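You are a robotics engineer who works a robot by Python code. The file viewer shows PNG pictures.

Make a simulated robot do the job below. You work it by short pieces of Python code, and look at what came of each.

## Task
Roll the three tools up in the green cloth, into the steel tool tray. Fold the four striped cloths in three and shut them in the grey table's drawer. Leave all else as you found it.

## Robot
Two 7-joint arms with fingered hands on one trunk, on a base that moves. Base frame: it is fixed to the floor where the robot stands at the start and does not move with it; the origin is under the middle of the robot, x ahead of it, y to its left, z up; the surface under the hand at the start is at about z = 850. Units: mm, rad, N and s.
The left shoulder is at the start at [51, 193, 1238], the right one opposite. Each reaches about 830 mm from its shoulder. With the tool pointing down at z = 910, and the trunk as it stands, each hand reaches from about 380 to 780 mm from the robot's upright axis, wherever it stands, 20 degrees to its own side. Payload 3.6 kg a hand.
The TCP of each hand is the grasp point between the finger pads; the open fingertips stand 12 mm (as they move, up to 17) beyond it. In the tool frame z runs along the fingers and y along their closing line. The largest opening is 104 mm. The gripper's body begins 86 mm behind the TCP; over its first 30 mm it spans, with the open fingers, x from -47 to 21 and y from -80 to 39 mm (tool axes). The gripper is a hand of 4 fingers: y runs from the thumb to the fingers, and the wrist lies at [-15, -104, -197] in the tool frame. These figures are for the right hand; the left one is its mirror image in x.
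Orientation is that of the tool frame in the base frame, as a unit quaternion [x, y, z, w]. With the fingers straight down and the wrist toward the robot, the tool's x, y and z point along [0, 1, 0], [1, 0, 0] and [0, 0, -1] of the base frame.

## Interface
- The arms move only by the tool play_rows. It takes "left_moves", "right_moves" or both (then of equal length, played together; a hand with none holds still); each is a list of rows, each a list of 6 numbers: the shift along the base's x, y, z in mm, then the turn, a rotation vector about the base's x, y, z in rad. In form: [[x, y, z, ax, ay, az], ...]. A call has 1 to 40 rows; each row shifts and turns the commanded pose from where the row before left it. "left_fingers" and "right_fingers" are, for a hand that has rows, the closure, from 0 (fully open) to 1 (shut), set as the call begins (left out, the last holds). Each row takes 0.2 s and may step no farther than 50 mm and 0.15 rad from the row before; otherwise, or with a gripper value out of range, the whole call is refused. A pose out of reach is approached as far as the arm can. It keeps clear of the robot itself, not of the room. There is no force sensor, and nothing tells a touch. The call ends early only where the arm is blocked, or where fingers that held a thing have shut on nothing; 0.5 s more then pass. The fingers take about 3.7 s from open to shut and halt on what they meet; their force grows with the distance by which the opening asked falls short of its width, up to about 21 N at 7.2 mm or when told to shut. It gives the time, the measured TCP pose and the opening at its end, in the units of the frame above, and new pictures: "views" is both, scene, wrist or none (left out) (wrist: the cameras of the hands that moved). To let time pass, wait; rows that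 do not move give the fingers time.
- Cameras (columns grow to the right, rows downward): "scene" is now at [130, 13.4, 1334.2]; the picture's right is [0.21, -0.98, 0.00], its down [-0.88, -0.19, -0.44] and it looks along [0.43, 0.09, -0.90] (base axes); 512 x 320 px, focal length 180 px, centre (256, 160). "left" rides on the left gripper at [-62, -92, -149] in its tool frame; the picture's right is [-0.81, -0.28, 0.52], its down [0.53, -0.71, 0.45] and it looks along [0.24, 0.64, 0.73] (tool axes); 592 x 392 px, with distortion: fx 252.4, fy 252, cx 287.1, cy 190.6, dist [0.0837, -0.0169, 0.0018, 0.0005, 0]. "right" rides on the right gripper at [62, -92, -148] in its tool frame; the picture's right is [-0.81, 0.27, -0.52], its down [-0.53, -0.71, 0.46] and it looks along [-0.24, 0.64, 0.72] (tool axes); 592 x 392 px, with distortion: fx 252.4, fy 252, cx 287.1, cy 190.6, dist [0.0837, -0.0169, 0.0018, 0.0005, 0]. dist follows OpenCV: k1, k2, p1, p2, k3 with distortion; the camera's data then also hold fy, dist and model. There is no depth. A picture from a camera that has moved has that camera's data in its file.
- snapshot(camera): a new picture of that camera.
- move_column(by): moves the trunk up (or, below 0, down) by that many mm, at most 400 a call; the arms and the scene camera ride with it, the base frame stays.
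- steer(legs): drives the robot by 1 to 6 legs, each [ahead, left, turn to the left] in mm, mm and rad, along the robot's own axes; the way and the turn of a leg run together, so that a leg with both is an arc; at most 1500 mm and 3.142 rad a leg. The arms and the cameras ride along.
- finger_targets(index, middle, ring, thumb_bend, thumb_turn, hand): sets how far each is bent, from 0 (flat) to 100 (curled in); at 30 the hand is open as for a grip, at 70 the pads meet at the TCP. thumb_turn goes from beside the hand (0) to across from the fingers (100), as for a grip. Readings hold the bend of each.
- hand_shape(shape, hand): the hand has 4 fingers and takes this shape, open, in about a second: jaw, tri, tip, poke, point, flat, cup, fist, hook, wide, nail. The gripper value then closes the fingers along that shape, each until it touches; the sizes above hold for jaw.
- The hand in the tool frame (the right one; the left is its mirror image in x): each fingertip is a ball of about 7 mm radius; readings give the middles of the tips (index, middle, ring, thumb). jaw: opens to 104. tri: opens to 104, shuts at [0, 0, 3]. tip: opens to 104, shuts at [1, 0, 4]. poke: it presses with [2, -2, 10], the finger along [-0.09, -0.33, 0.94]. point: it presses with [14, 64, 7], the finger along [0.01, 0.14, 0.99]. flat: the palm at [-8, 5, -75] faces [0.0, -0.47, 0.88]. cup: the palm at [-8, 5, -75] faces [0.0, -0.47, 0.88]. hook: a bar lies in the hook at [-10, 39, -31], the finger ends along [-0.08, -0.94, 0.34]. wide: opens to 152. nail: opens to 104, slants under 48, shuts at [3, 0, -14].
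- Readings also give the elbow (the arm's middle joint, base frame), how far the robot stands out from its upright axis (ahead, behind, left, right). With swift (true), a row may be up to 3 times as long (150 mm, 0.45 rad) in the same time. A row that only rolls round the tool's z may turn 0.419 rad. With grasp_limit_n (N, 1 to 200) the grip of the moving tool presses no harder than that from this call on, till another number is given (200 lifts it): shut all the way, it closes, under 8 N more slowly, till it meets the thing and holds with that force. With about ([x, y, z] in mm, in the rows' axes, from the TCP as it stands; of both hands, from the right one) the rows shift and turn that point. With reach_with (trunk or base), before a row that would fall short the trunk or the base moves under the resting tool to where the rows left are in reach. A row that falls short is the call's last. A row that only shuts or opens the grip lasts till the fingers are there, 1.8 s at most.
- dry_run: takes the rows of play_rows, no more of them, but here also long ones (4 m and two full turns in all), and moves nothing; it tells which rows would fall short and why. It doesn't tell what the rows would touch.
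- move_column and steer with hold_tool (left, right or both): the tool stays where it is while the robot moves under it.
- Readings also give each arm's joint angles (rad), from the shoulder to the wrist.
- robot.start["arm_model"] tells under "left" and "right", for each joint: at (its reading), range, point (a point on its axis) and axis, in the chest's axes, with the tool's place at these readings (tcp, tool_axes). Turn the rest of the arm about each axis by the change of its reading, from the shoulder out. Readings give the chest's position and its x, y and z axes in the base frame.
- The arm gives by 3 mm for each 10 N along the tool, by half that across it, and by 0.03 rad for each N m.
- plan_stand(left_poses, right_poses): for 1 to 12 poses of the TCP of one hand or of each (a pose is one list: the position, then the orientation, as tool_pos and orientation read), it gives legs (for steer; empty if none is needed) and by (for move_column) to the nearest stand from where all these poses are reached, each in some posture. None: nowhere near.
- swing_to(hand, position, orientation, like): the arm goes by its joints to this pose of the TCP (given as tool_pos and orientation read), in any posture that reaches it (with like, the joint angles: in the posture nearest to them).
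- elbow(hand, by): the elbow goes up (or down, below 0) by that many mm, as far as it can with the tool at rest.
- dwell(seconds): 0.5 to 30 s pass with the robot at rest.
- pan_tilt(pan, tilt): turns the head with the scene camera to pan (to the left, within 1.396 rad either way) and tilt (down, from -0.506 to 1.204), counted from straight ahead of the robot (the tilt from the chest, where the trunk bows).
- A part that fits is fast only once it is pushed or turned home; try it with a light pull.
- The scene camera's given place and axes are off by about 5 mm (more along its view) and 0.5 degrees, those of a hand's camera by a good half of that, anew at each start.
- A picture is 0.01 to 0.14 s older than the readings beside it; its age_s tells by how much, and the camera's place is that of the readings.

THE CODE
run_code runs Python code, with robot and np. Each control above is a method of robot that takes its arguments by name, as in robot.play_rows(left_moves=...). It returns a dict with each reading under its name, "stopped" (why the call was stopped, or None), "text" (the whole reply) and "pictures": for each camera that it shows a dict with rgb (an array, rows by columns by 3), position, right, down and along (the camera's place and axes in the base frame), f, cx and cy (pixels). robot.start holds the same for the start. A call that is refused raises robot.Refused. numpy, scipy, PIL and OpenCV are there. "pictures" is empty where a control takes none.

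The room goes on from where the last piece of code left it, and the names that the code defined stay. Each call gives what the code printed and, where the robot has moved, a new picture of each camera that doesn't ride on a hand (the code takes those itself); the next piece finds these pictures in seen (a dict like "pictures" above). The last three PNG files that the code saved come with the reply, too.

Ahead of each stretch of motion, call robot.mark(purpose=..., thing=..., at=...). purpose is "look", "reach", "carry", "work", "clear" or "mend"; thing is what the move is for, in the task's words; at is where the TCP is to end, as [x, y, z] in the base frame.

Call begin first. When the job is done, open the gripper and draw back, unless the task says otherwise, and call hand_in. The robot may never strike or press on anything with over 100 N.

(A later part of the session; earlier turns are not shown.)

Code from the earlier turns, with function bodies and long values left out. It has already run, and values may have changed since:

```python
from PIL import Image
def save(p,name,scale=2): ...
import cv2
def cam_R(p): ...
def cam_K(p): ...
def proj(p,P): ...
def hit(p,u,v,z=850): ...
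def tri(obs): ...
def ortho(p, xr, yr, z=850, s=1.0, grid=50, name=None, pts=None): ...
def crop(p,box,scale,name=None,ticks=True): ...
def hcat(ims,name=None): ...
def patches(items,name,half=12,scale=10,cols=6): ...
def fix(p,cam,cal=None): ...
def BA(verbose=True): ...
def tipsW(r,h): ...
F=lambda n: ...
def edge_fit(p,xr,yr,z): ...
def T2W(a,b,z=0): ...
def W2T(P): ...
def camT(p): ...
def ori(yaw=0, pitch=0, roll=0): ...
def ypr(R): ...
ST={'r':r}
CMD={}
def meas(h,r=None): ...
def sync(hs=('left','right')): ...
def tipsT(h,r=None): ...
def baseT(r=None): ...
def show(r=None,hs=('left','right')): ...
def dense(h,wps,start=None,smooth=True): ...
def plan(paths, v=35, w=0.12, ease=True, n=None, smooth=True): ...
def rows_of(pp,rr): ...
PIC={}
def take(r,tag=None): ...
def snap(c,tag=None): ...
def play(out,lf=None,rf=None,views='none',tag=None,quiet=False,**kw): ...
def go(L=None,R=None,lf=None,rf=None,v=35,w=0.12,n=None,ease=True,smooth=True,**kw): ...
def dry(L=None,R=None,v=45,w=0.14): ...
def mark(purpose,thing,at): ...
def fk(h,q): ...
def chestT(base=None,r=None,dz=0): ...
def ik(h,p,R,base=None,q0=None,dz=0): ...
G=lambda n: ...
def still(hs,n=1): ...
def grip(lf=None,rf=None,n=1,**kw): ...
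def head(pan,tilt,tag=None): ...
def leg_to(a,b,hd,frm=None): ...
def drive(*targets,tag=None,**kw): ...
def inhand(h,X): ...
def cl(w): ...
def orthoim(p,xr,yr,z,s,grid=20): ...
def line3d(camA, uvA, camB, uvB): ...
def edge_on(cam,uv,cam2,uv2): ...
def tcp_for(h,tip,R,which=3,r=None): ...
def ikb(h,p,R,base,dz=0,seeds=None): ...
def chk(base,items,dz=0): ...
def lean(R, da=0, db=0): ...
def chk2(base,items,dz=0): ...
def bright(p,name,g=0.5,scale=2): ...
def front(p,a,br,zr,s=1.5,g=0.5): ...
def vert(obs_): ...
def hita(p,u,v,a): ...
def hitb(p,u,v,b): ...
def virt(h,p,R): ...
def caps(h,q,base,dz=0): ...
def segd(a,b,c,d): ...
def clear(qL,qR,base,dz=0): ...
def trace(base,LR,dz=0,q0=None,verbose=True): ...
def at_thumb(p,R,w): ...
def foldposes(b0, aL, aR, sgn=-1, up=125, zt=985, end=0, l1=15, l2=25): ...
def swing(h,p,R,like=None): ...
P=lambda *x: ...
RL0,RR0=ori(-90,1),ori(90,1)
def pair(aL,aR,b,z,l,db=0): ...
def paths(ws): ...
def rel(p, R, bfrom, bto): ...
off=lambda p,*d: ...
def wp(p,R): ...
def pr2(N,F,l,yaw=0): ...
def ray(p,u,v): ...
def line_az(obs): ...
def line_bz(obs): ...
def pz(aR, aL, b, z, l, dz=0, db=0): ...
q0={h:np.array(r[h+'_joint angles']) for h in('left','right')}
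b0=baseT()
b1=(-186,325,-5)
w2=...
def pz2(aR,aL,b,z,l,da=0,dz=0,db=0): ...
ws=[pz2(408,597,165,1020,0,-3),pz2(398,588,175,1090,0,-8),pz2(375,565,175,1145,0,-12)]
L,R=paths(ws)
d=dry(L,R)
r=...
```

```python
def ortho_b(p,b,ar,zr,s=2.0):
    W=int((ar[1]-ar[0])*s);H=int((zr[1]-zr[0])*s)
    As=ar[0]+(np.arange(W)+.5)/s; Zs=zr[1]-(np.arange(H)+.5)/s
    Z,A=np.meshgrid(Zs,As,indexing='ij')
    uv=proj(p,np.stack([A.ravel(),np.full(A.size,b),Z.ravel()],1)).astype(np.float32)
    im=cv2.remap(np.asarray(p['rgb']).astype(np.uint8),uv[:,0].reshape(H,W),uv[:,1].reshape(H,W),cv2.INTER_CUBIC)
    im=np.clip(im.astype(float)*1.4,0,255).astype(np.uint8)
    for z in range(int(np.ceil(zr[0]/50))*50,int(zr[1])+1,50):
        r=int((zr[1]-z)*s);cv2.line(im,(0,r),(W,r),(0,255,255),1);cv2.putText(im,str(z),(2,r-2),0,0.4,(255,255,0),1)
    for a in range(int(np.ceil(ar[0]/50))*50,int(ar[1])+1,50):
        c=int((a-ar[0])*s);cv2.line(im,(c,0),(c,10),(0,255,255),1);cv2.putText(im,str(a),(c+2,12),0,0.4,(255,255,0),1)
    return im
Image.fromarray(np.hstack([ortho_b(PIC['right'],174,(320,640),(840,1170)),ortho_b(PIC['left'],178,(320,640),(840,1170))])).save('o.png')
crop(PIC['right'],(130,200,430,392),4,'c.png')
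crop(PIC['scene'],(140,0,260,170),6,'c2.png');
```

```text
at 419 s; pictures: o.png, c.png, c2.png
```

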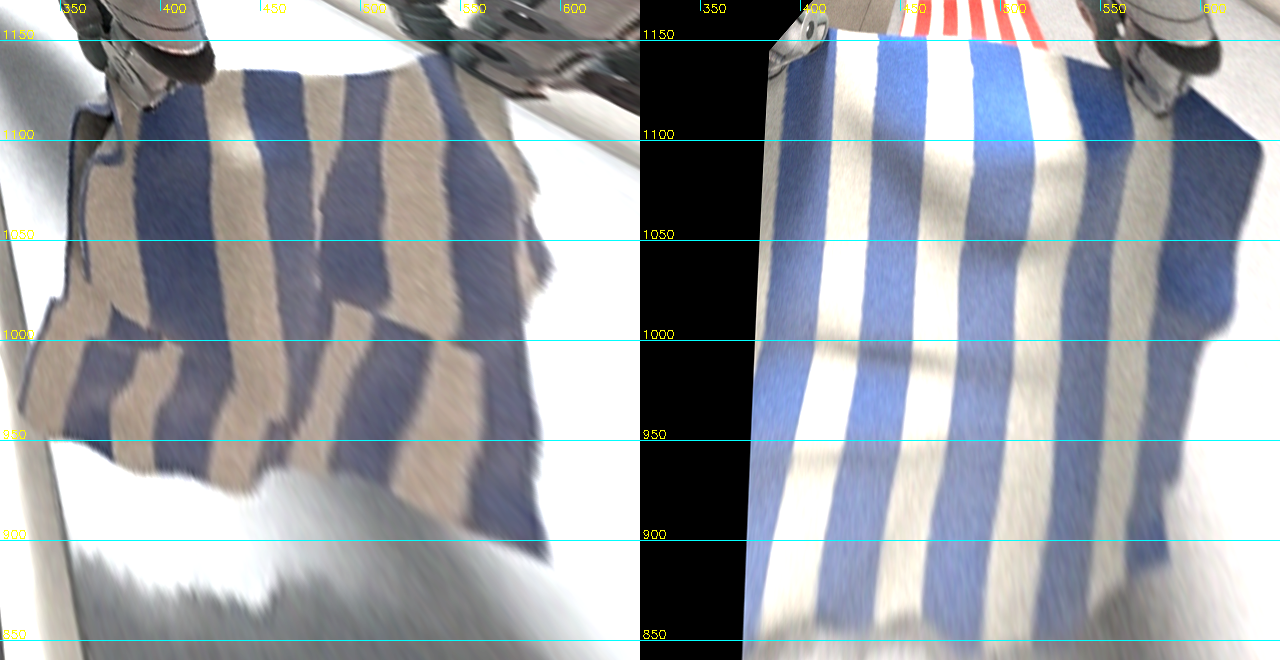

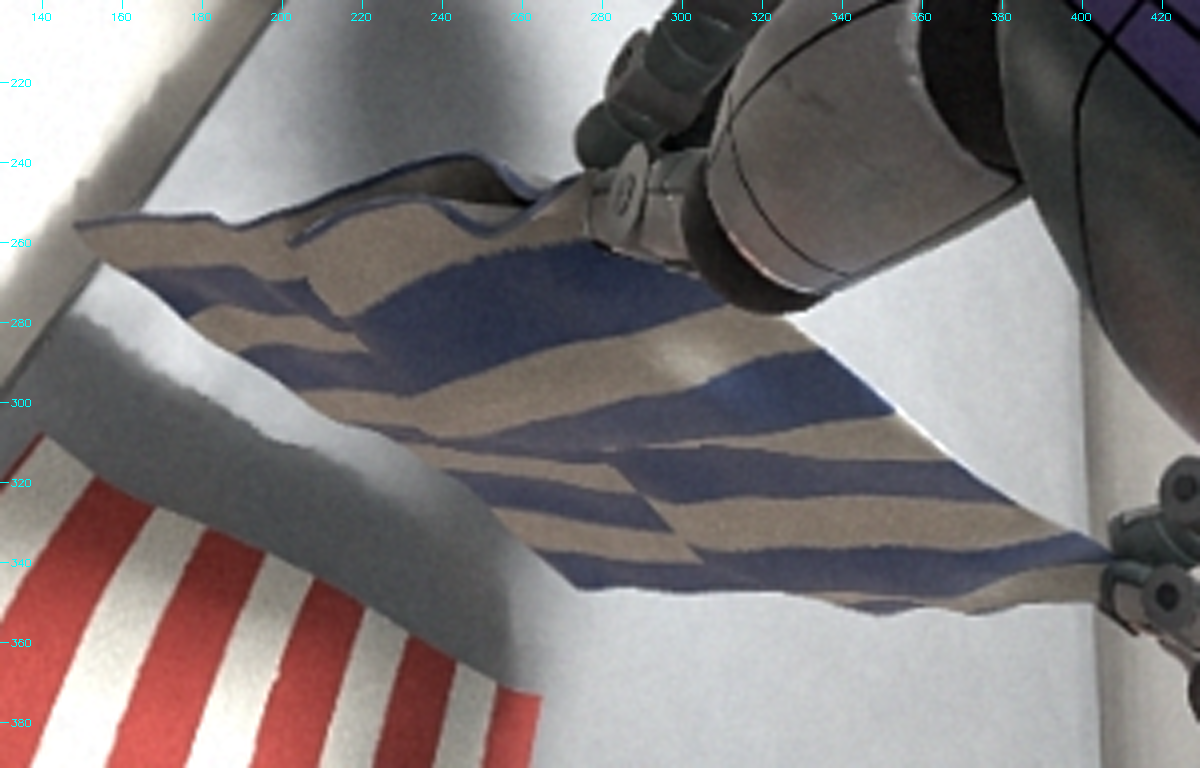

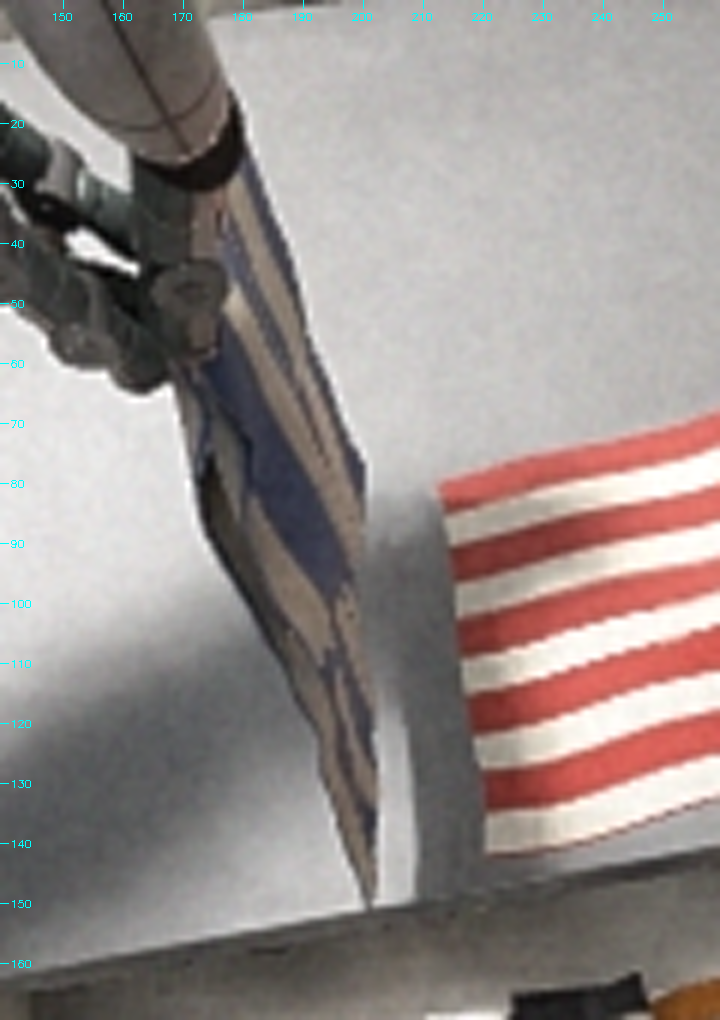

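```python
print(tri([(PIC['right'],148.5,256),(PIC['scene'],201.2,151)]))
print(tri([(PIC['right'],273.5,346.5),(PIC['scene'],200.5,77.5)]))
print(tri([(PIC['right'],273.5,346.5),(PIC['left'],418,285)]))
print(tri([(PIC['right'],202,260),(PIC['scene'],189,107)]))
crop(PIC['left'],(260,150,592,320),4,'c.png');
for uv in [(202,260),(207,270),(222,287),(283,315),(305,338)]: print(uv,hitb(PIC['right'],*uv,170).round(0))
```

```text
(array([340.277, 194.018, 898.033]), [0.595372541996866, 0.2553768576083])
(array([571.244, 168.2  , 915.467]), [0.44721647245260193, 0.22289040891187567])
(array([567.156, 176.415, 908.132]), [8.10466227013503, 10.357286817832676])
(array([ 358.238,  170.24 , 1048.004]), [3.061963752852709, 1.4815963067490499])
(202, 260) [ 359.  170. 1042.]
(207, 270) [ 374.  170. 1027.]
(222, 287) [ 406.  170. 1008.]
(283, 315) [ 478.  170. 1033.]
(305, 338) [ 541.  170. 1010.]
at 419 s; pictures: c.png
```

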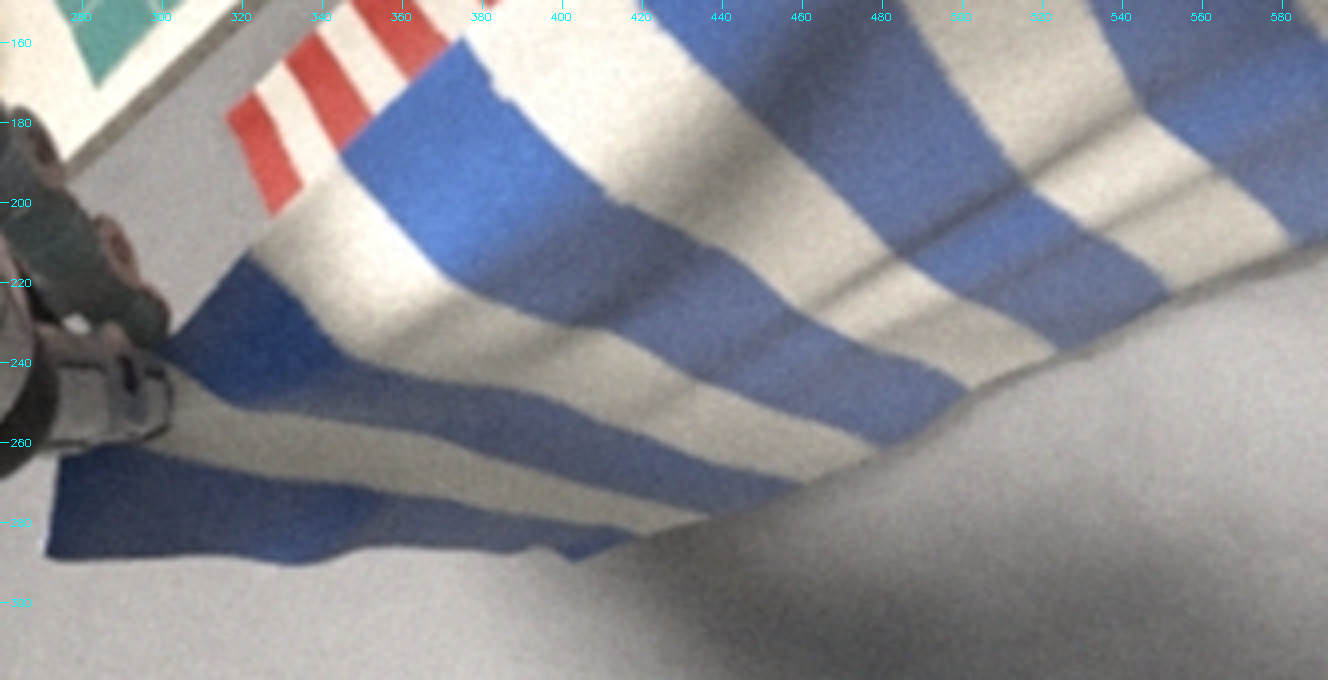

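```python
mark('carry','blue striped cloth',(110,290,1005))
r=drive((-187,320,-6))
print(CMD['left'][0].round(0),CMD['right'][0].round(0))
ws=[pz2(135,326,345,1118,0,-11),pz2(113,304,300,1060,0,-6),pz2(111,302,290,1005,0,-3)]
L,R=paths(ws)
d=dry(L,R)
if 'every row is in reach' in d['text']:
    r=go(L,R,v=22,views='both')
    save(PIC['left'],'l.png',1);save(PIC['right'],'r.png',1);save(PIC['scene'],'s.png')
```

```text
t 421.9 stopped None base [-186.1  315.5   -6.5] chest z 1245.4 out [580.0, 260.0, 490.0, 290.0]
  left [ 372.9  419.7 1144.2] [-84.6   1.1  12. ] err [0. 0. 0.] w 0.0 elb [ 121.  708. 1275.] q [ 2.1   0.92 -1.48  1.59  1.96 -1.15 -0.77] tipz [1138.8 1144.2 1149.9 1139.5]
  right [ 184.1  402.1 1144.5] [ 95.5   0.9 -11.8] err [0. 0. 0.] w 0.0 elb [ 144.   60. 1170.] q [ 1.66  0.16 -0.94  1.97  1.4  -1.52 -0.18] tipz [1138.9 1142.8 1149.  1142.3]
[ 373.  420. 1144.] [ 184.  402. 1144.]
every row is in reach
left fingertips at the last pose, as now bent (base frame): [[330.0, 248.0, 1001.0], [347.0, 246.0, 1003.0], [362.0, 246.0, 1007.0], [336.0, 259.0, 1001.0]]
right fingertips at the last pose, as now bent (base frame): [[142.0, 278.0, 1001.0], [157.0, 276.0, 1002.0], [173.0, 270.0, 1005.0], [147.0, 266.0, 1003.0]]
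t 426.0 stopped None base [-186.7  321.7   -6.4] chest z 1245.3 out [540.0, 260.0, 430.0, 430.0]
  left [ 300.5  290.  1005. ] [-90.3   0.9   3.1] err [-1.5  0.   0. ] w 0.0 elb [ 163.  649. 1225.] q [ 1.89  0.69 -1.62  1.73  1.8  -0.88 -0.55] tipz [1000.4 1003.1 1006.5 1000.5]
  right [ 109.8  291.1 1005.4] [90.1  1.  -3.2] err [-1.2  1.1  0.4] w 0.0 elb [  36.  -65. 1075.] q [ 1.22  0.62 -0.95  2.37  1.32 -1.4  -0.21] tipz [1000.6 1001.8 1005.8 1002.9]
at 426 s; pictures: scene, l.png, r.png, s.png
```

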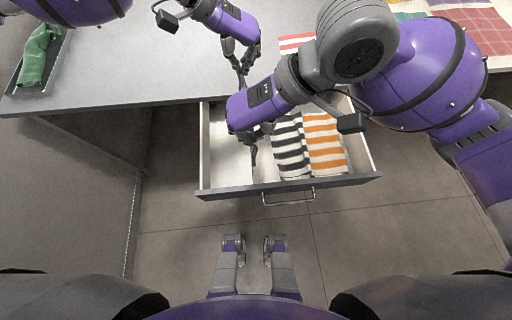

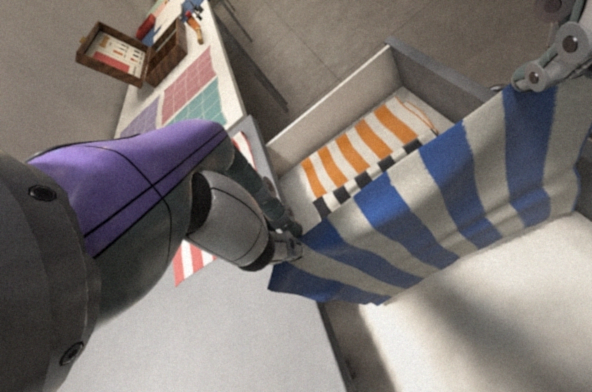

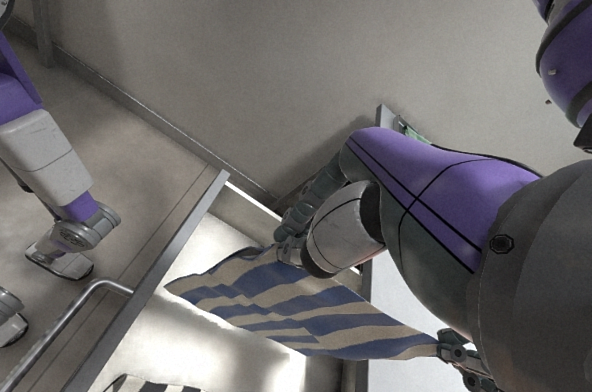

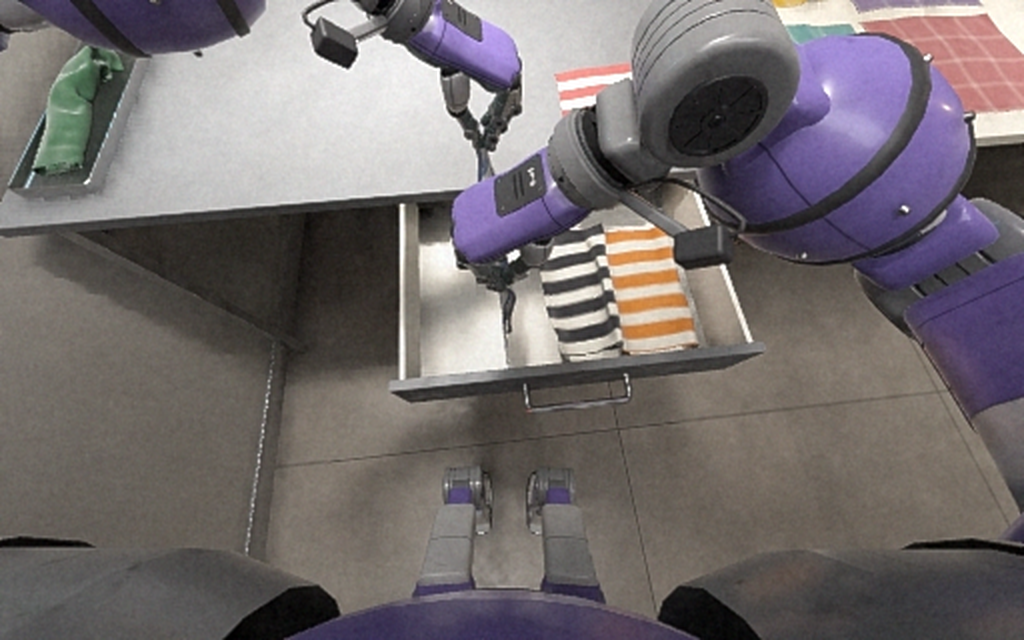

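```python
crop(PIC['right'],(150,220,450,392),4,'c.png')
crop(PIC['scene'],(225,120,300,200),10,'c2.png')
print(tri([(PIC['right'],164,286),(PIC['scene'],253.5,167.5)]))
for uv in [(164,286),(308,355),(230,325)]: print(uv,hitb(PIC['right'],*uv,290).round(0),hitb(PIC['right'],*uv,300).round(0))
print(tri([(PIC['right'],308,355),(PIC['left'],383,305)]))
Image.fromarray(np.hstack([ortho_b(PIC['right'],290,(50,370),(700,1030)),ortho_b(PIC['left'],293,(50,370),(700,1030))])).save('o.png')
```

```text
(array([ 79.029, 274.619, 872.004]), [22.732867615254843, 7.2702895970517565])
(164, 286) [ 76. 290. 754.] [ 80. 300. 713.]
(308, 355) [317. 290. 773.] [346. 300. 734.]
(230, 325) [198. 290. 721.] [215. 300. 677.]
(array([316.581, 296.914, 764.502]), [5.7067580545639, 6.401208652143576])
at 426 s; pictures: c.png, c2.png, o.png
```

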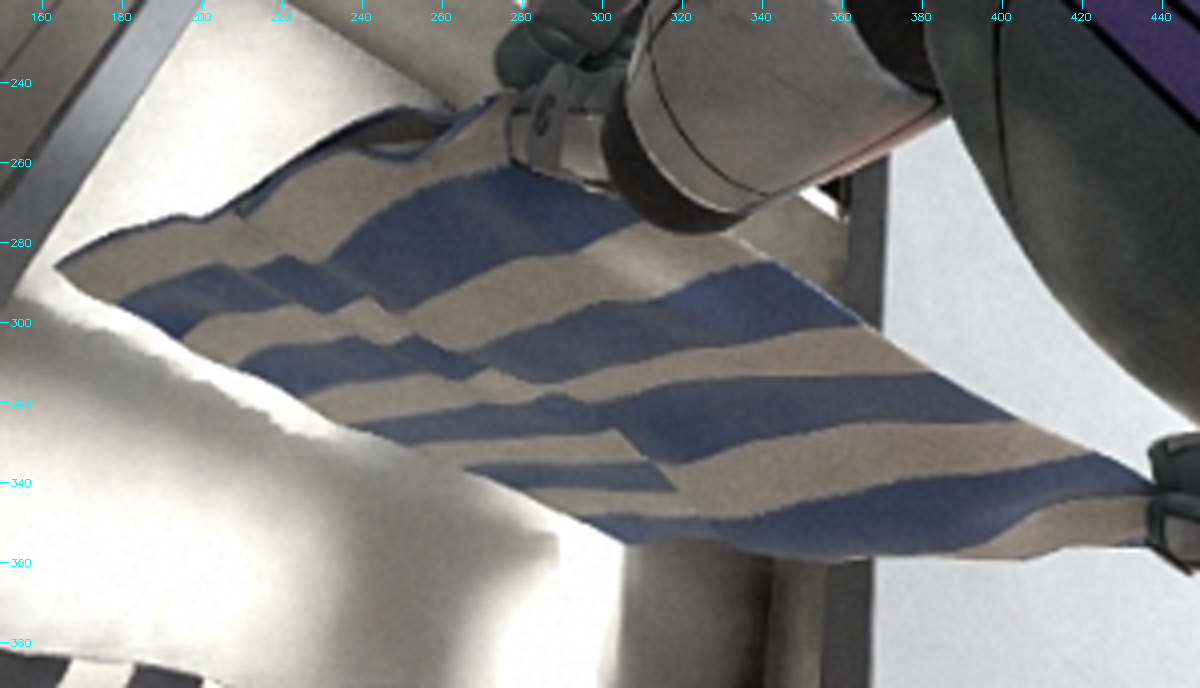

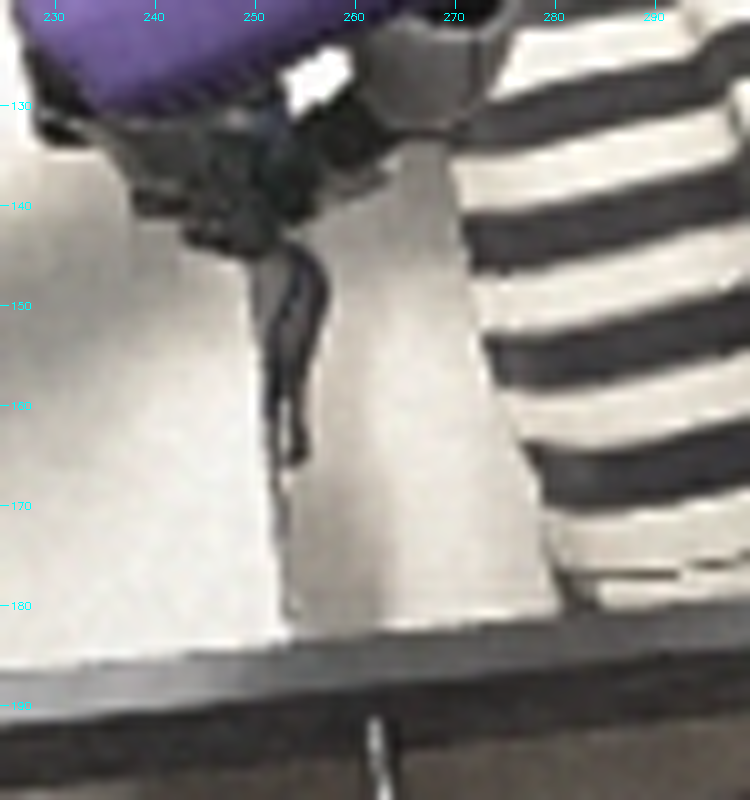

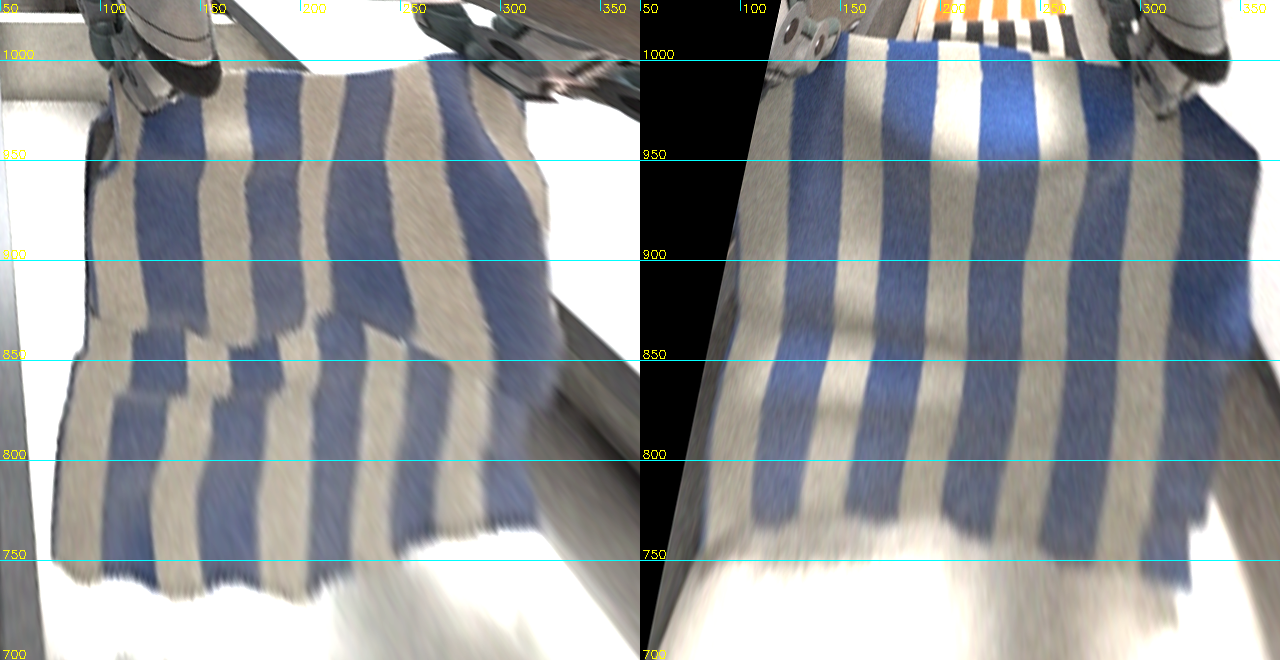

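```python
ws=[pz2(111,302,297,972,0,-2),pz2(111,302,330,938,0,-1),pz2(111,302,380,892,0,0),pz2(111,302,426,851,-1,0)]
L,R=paths(ws)
d=dry(L,R)
if 'every row is in reach' in d['text']:
    mark('work','blue striped cloth',(111,426,851))
    r=go(L,R,v=16,views='both')
    save(PIC['left'],'l.png',2);save(PIC['right'],'r.png',2);save(PIC['scene'],'s.png')
```

```text
every row is in reach
left fingertips at the last pose, as now bent (base frame): [[347.0, 383.0, 847.0], [365.0, 381.0, 848.0], [380.0, 381.0, 851.0], [353.0, 396.0, 847.0]]
right fingertips at the last pose, as now bent (base frame): [[159.0, 413.0, 847.0], [174.0, 412.0, 847.0], [190.0, 405.0, 850.0], [165.0, 401.0, 849.0]]
t 432.6 stopped None base [-186.7  321.6   -6.4] chest z 1246.2 out [530.0, 260.0, 480.0, 300.0]
  left [301.2 426.4 851.3] [-89.9  -0.    0.1] err [-0.8  0.4  0.3] w 0.0 elb [ 111.  705. 1156.] q [ 1.55  0.9  -1.62  1.54  1.94 -0.81 -1.1 ] tipz [847.  848.7 851.5 847.3]
  right [109.7 426.9 850.9] [89.8  1.8 -0.1] err [-1.3  0.9 -0.1] w 0.0 elb [ 26.  49. 995.] q [ 1.    0.26 -1.27  1.92  0.89 -1.17 -0.3 ] tipz [846.4 846.8 849.9 848.2]
at 433 s; pictures: scene, l.png, r.png, s.png
```

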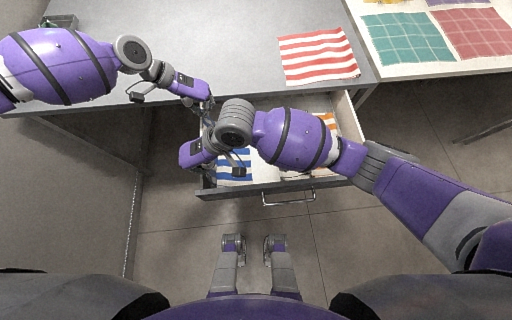

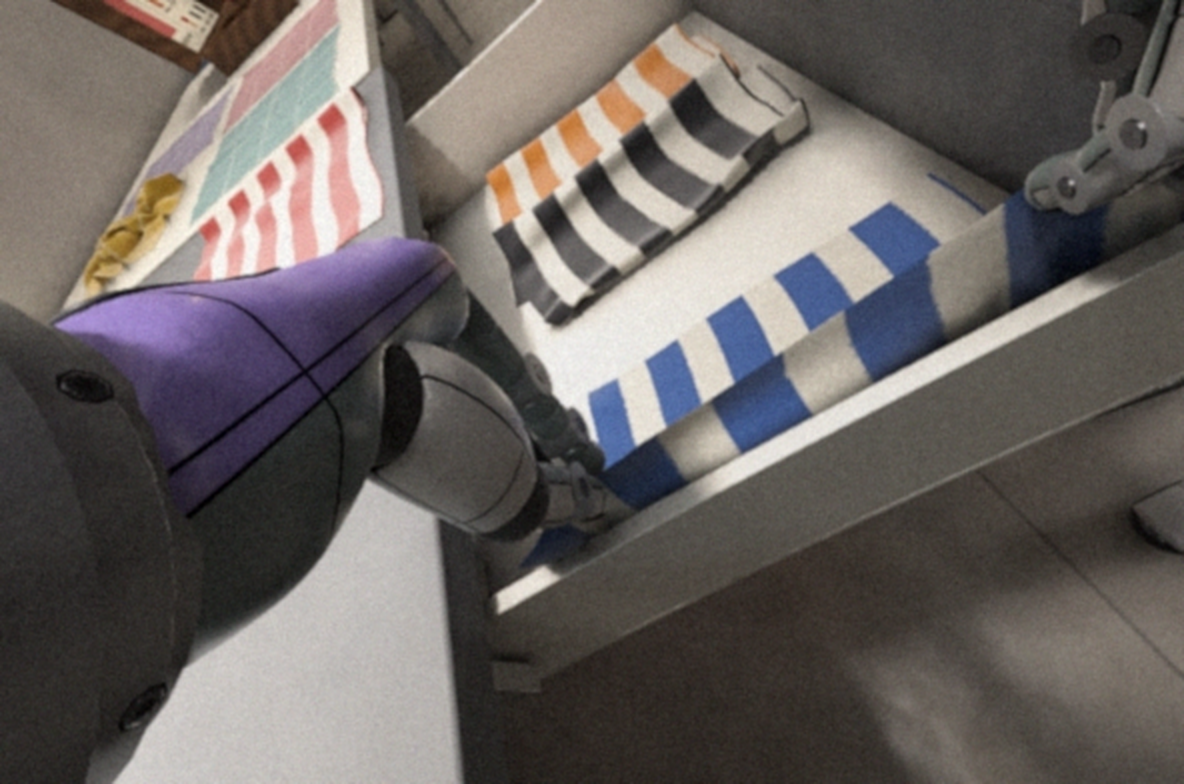

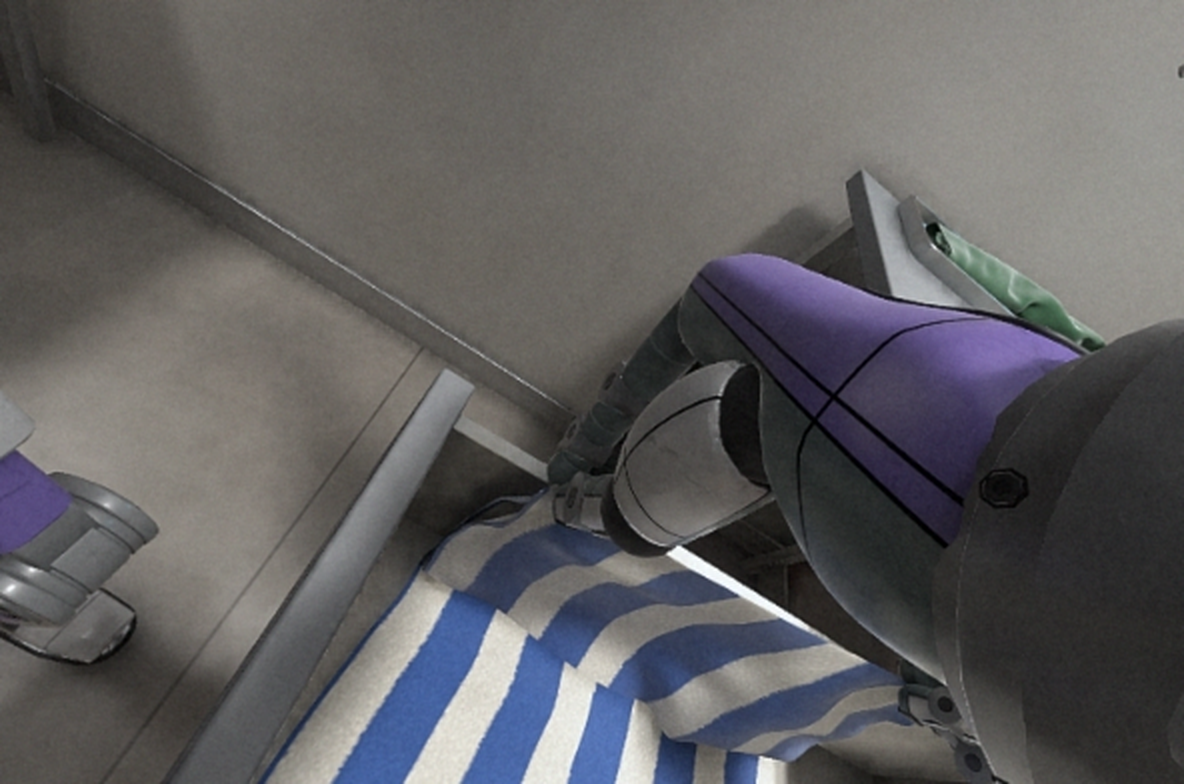

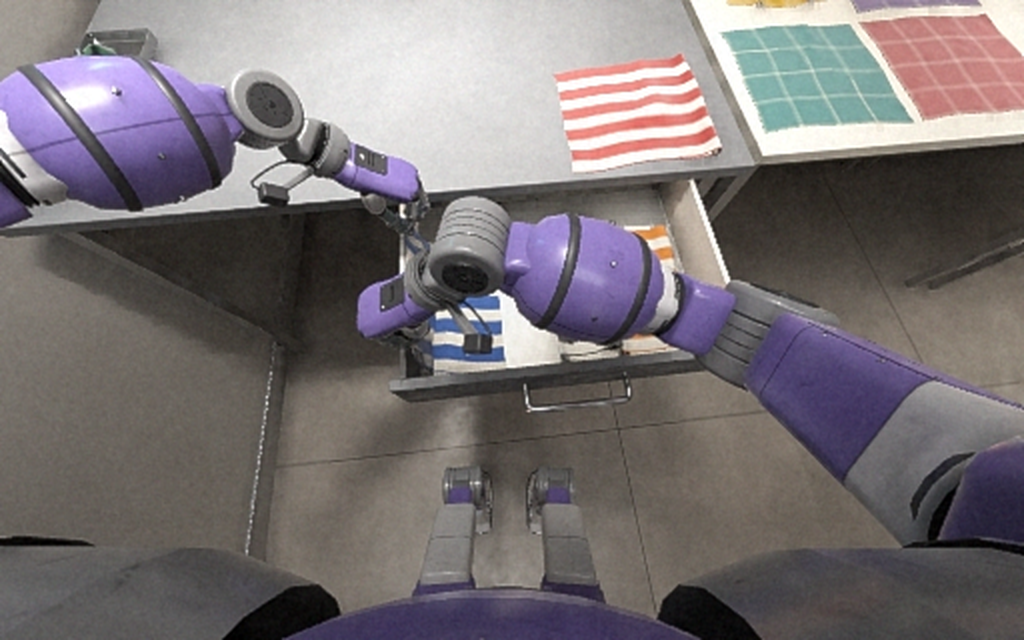

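```python
pl,pr=PIC['left'],PIC['right']
for uv in [(465,87),(445,101),(371,148),(294,196)]: print('free edge',hit(pl,*uv,722).round(0))
for uv in [(213,286),(226,295),(270,319),(298,342),(330,368),(395,380)]: print('short edge',hit(pr,*uv,724).round(0),hit(pr,*uv,735).round(0),hitb(pr,*uv,415).round(0))
crop(pr,(180,230,480,392),4,'c.png');
```

```text
free edge [ 79. 293. 722.]
free edge [103. 295. 722.]
free edge [200. 295. 722.]
free edge [323. 293. 722.]
short edge [ 99. 417. 724.] [ 97. 413. 735.] [ 98. 415. 729.]
short edge [115. 414. 724.] [112. 411. 735.] [116. 415. 722.]
short edge [171. 413. 724.] [166. 409. 735.] [174. 415. 717.]
short edge [211. 405. 724.] [204. 402. 735.] [232. 415. 689.]
short edge [257. 397. 724.] [249. 394. 735.] [313. 415. 653.]
short edge [357. 418. 724.] [344. 414. 735.] [346. 415. 733.]
at 433 s; pictures: c.png
```

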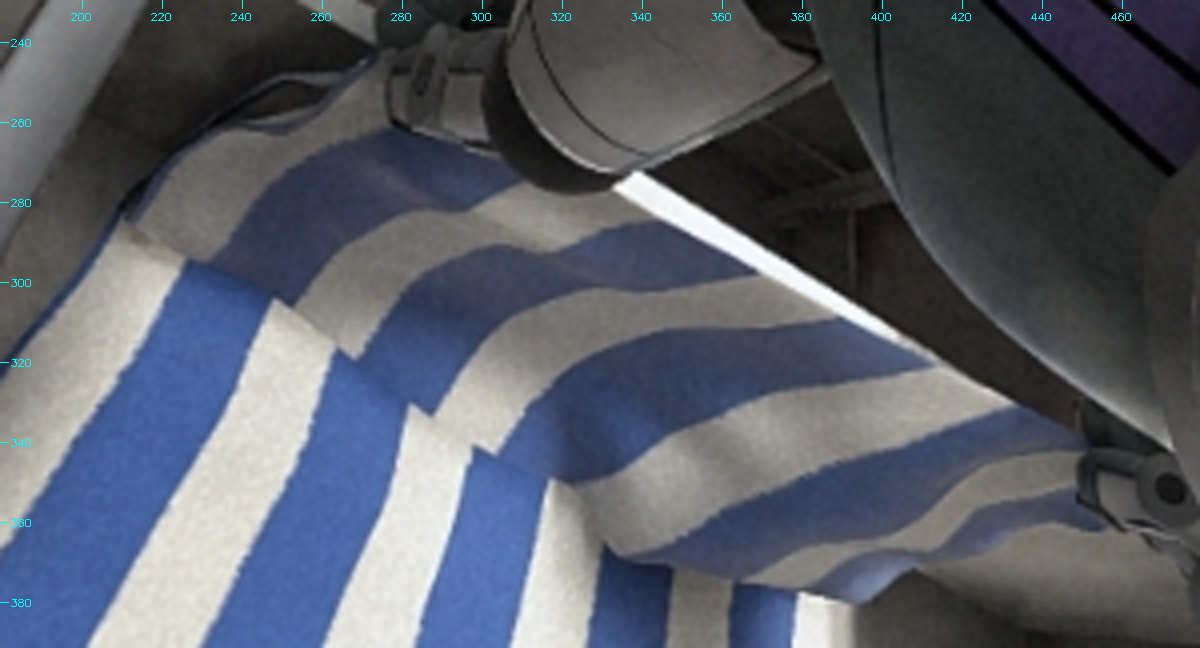

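```python
ws=[pz(111,302,417,849,-1),pz(111,302,402,838,-3),pz(111,302,358,794,-8),pz(111,302,318,755,-13),pz(111,302,305,742,-15)]
L,R=paths(ws)
d=dry(L,R)
if 'every row is in reach' in d['text']:
    mark('work','blue striped cloth',(111,305,742))
    r=go(L,R,v=14,views='both')
    save(PIC['left'],'l.png',2);save(PIC['right'],'r.png',2);save(PIC['scene'],'s.png')
```

```text
every row is in reach
left fingertips at the last pose, as now bent (base frame): [[331.0, 264.0, 738.0], [349.0, 262.0, 739.0], [364.0, 261.0, 742.0], [338.0, 276.0, 741.0]]
right fingertips at the last pose, as now bent (base frame): [[144.0, 293.0, 739.0], [159.0, 292.0, 739.0], [175.0, 285.0, 741.0], [149.0, 281.0, 738.0]]
t 438.8 stopped None base [-186.7  321.7   -6.4] chest z 1245.2 out [550.0, 260.0, 350.0, 430.0]
  left [300.6 305.2 742. ] [-90.1 -14.1   0. ] err [-1.4  0.2 -0. ] w 0.0 elb [ 164.  558. 1105.] q [ 1.51  0.36 -1.81  1.17  1.62 -0.74 -0.73] tipz [737.4 739.  742.1 740.6]
  right [109.9 305.7 742.7] [90.2 15.7 -0.2] err [-1.1  0.7  0.7] w 0.0 elb [-58. -54. 997.] q [ 0.78  0.63 -1.19  1.71  1.48 -0.71 -1.15] tipz [739.1 739.7 741.5 737.6]
at 439 s; pictures: scene, l.png, r.png, s.png
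```

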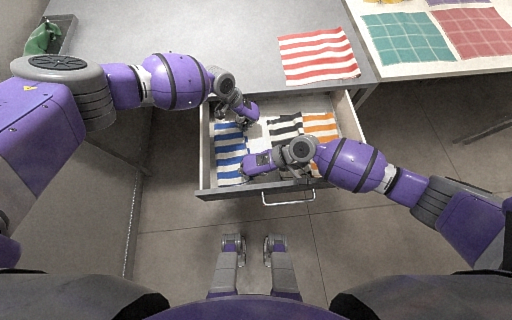

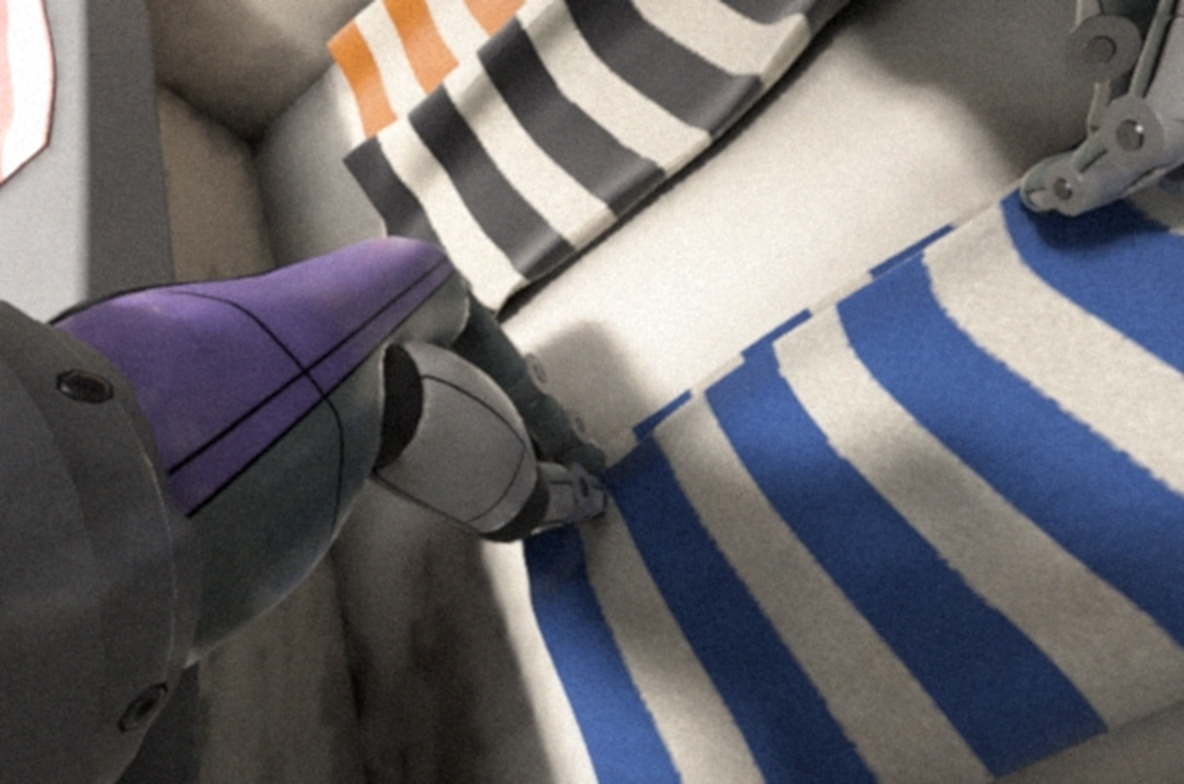

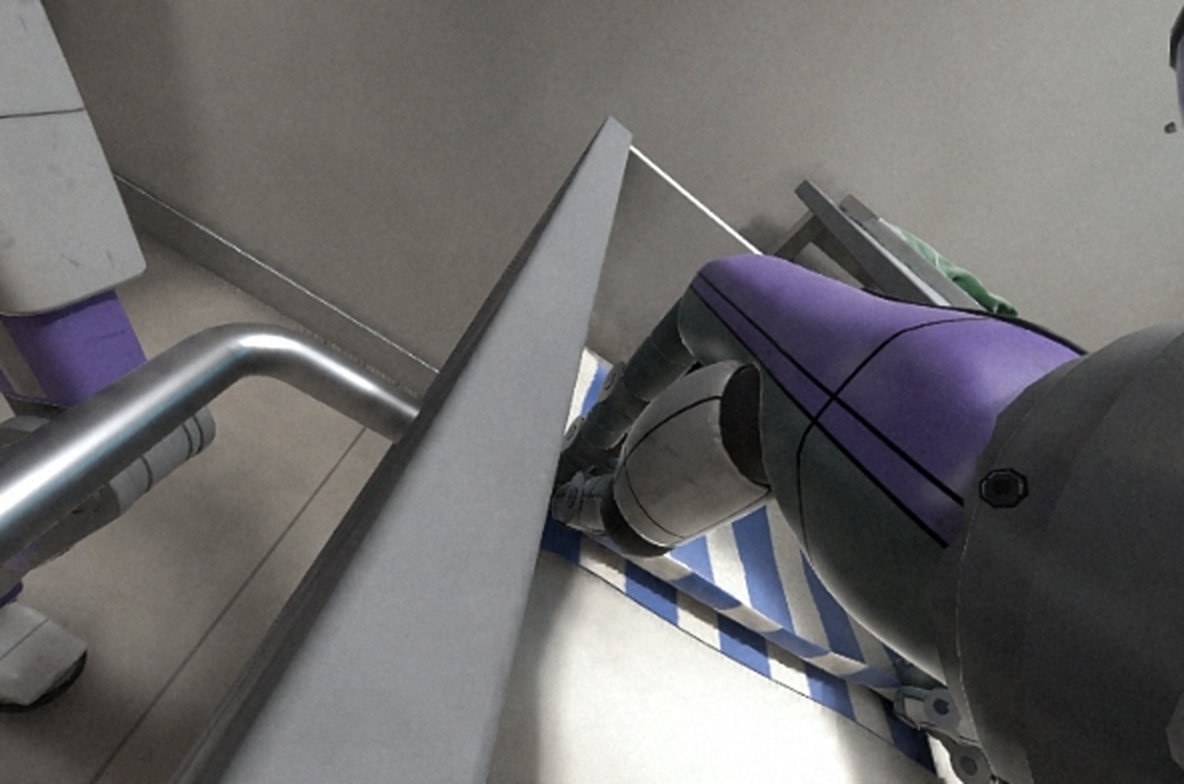

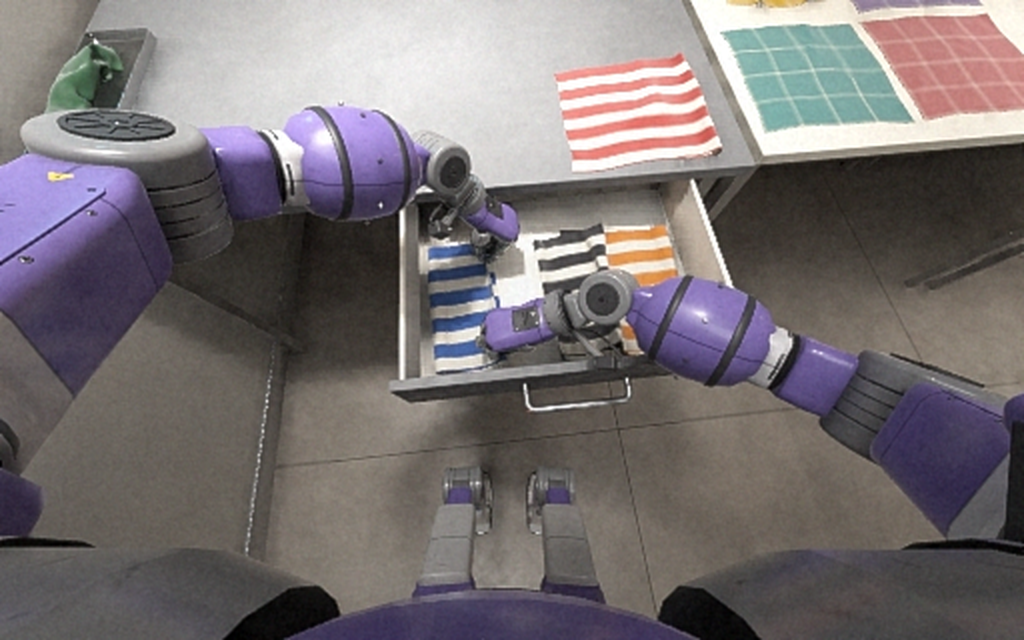

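```python
mark('clear','blue striped cloth',(125,295,935))
r=grip(cl(24),cl(24),n=1,quiet=True)
ws=[pz(112,302,301,765,-13),pz(116,304,297,830,-6),pz(130,316,290,890,-1),pz(160,347,280,940,0)]
L,R=paths(ws)
d=dry(L,R)
if 'every row is in reach' in d['text']:
    r=go(L,R,lf=cl(46),rf=cl(46),v=28,views='both')
    save(PIC['left'],'l.png',2);save(PIC['right'],'r.png',2);save(PIC['scene'],'s.png')
```

```text
every row is in reach
left fingertips at the last pose, as now bent (base frame): [[370.0, 215.0, 937.0], [387.0, 212.0, 937.0], [404.0, 211.0, 941.0], [382.0, 254.0, 937.0]]
right fingertips at the last pose, as now bent (base frame): [[190.0, 278.0, 936.0], [207.0, 276.0, 936.0], [223.0, 274.0, 940.0], [191.0, 238.0, 937.0]]
t 443.7 stopped None base [-186.7  321.7   -6.4] chest z 1245.7 out [590.0, 260.0, 390.0, 430.0]
  left [346.  279.8 940.7] [-90.1   0.7  -0.3] err [-1.  -0.2  0.7] w 45.9 elb [ 177.  605. 1183.] q [ 1.74  0.53 -1.59  1.38  1.89 -0.91 -0.79] tipz [937.2 937.4 940.6 937.1]
  right [159.5 280.3 939.9] [89.8  1.2 -0. ] err [-0.5  0.3 -0.1] w 45.9 elb [  28.  -70. 1072.] q [ 1.2   0.65 -1.07  2.1   1.36 -1.24 -0.46] tipz [936.7 936.4 940.6 935.6]
at 444 s; pictures: scene, l.png, r.png, s.png
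```

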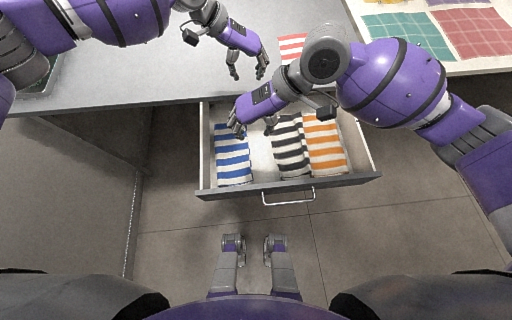

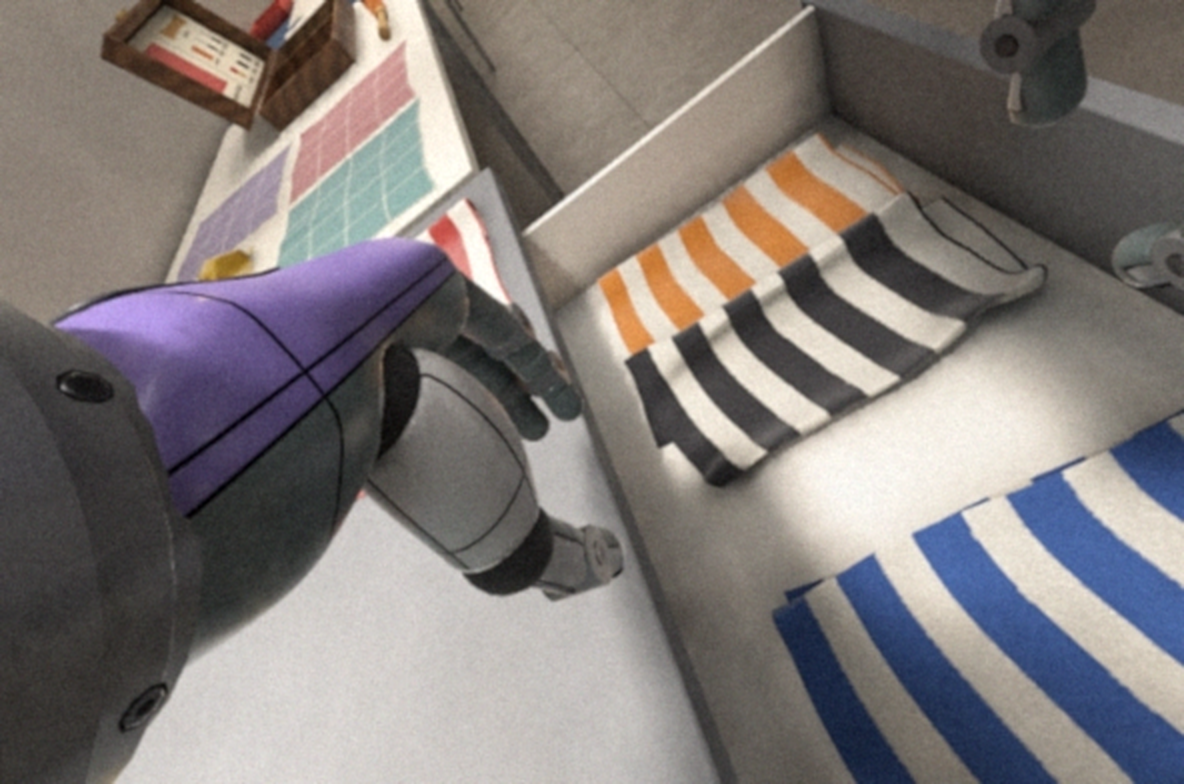

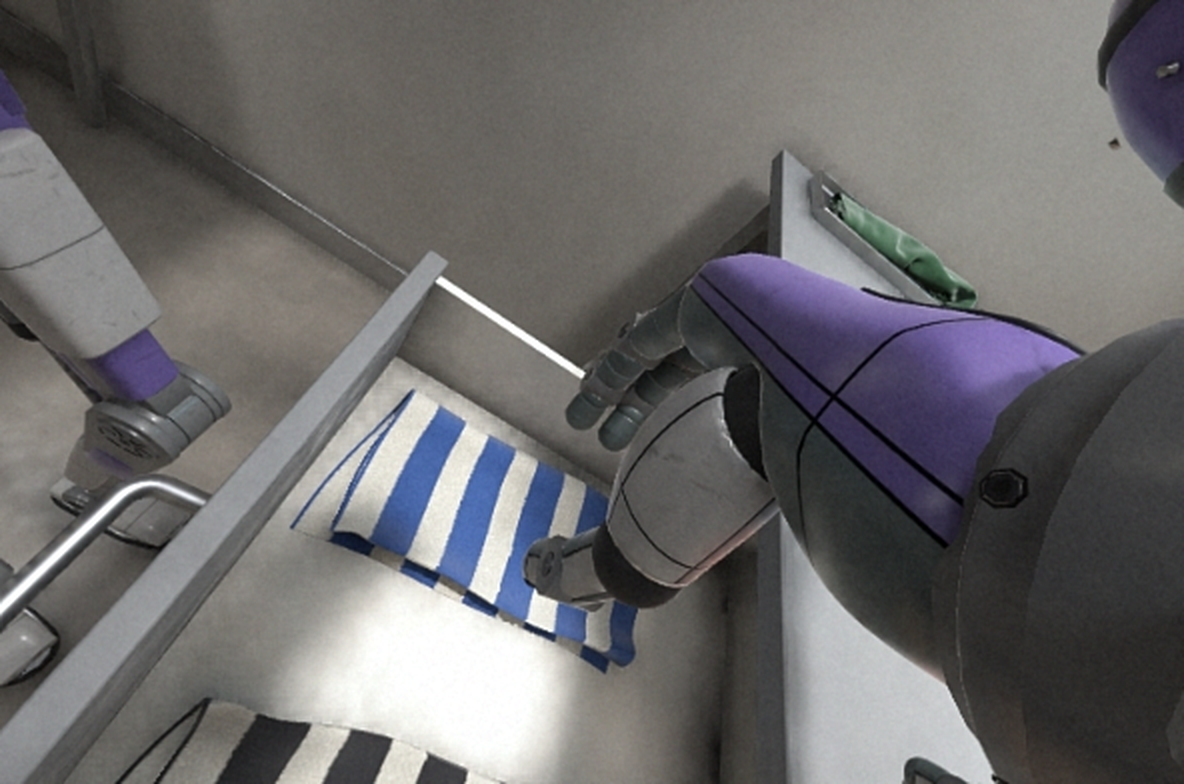

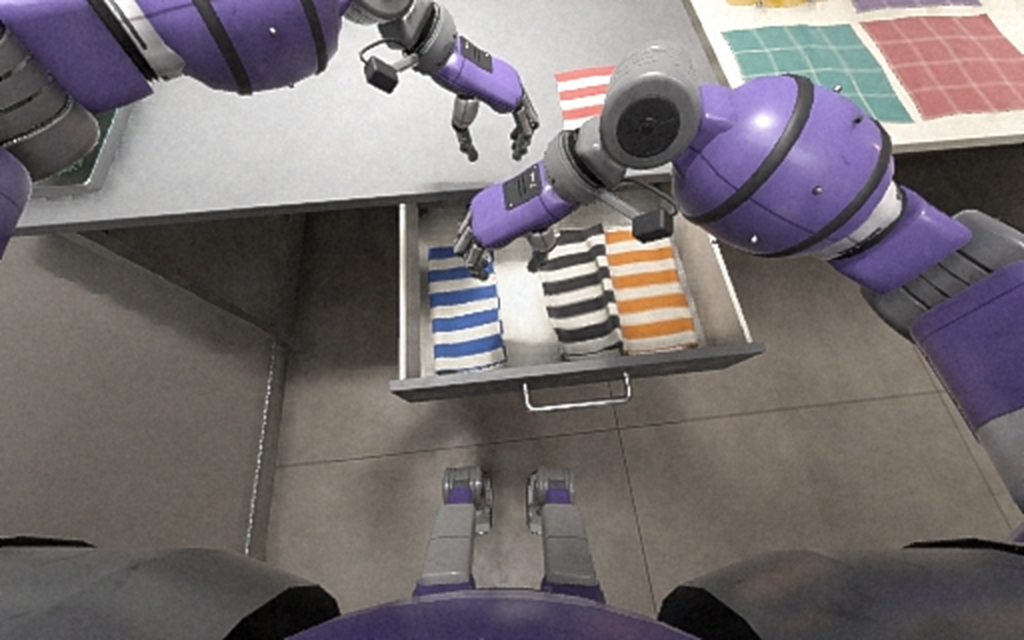

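```python
ps=PIC['scene']
for uv in [(555,73),(681,55),(722,150),(572,170)]: print(hit(ps,uv[0]/2-.25,uv[1]/2-.25,853).round(0))
mark('reach','red striped cloth',(410,10,870))
r=drive((-3,-12,-11.5))
save(PIC['scene'],'s.png')
snap('left');snap('right');save(PIC['left'],'l.png',2);save(PIC['right'],'r.png',2)
```

```text
[624. 139. 853.]
[ 651. -119.  853.]
[ 400. -121.  853.]
[383. 147. 853.]
t 447.3 stopped None base [  1.8 -17.5 -11.9] chest z 1245.7 out [590.0, 260.0, 390.0, 440.0]
  left [ 525.6 -106.5  940.1] [-95.4   0.7  -0.3] err [0. 0. 0.] w 45.9 elb [ 388.  232. 1183.] q [ 1.74  0.53 -1.59  1.38  1.89 -0.91 -0.79] tipz [936.6 936.8 940.  936.5]
  right [339.6 -89.5 939.6] [84.5  1.2  0. ] err [0. 0. 0.] w 45.9 elb [ 177. -426. 1072.] q [ 1.2   0.65 -1.07  2.1   1.36 -1.24 -0.46] tipz [936.4 936.1 940.3 935.3]
at 447 s; pictures: scene, s.png, l.png, r.png
```

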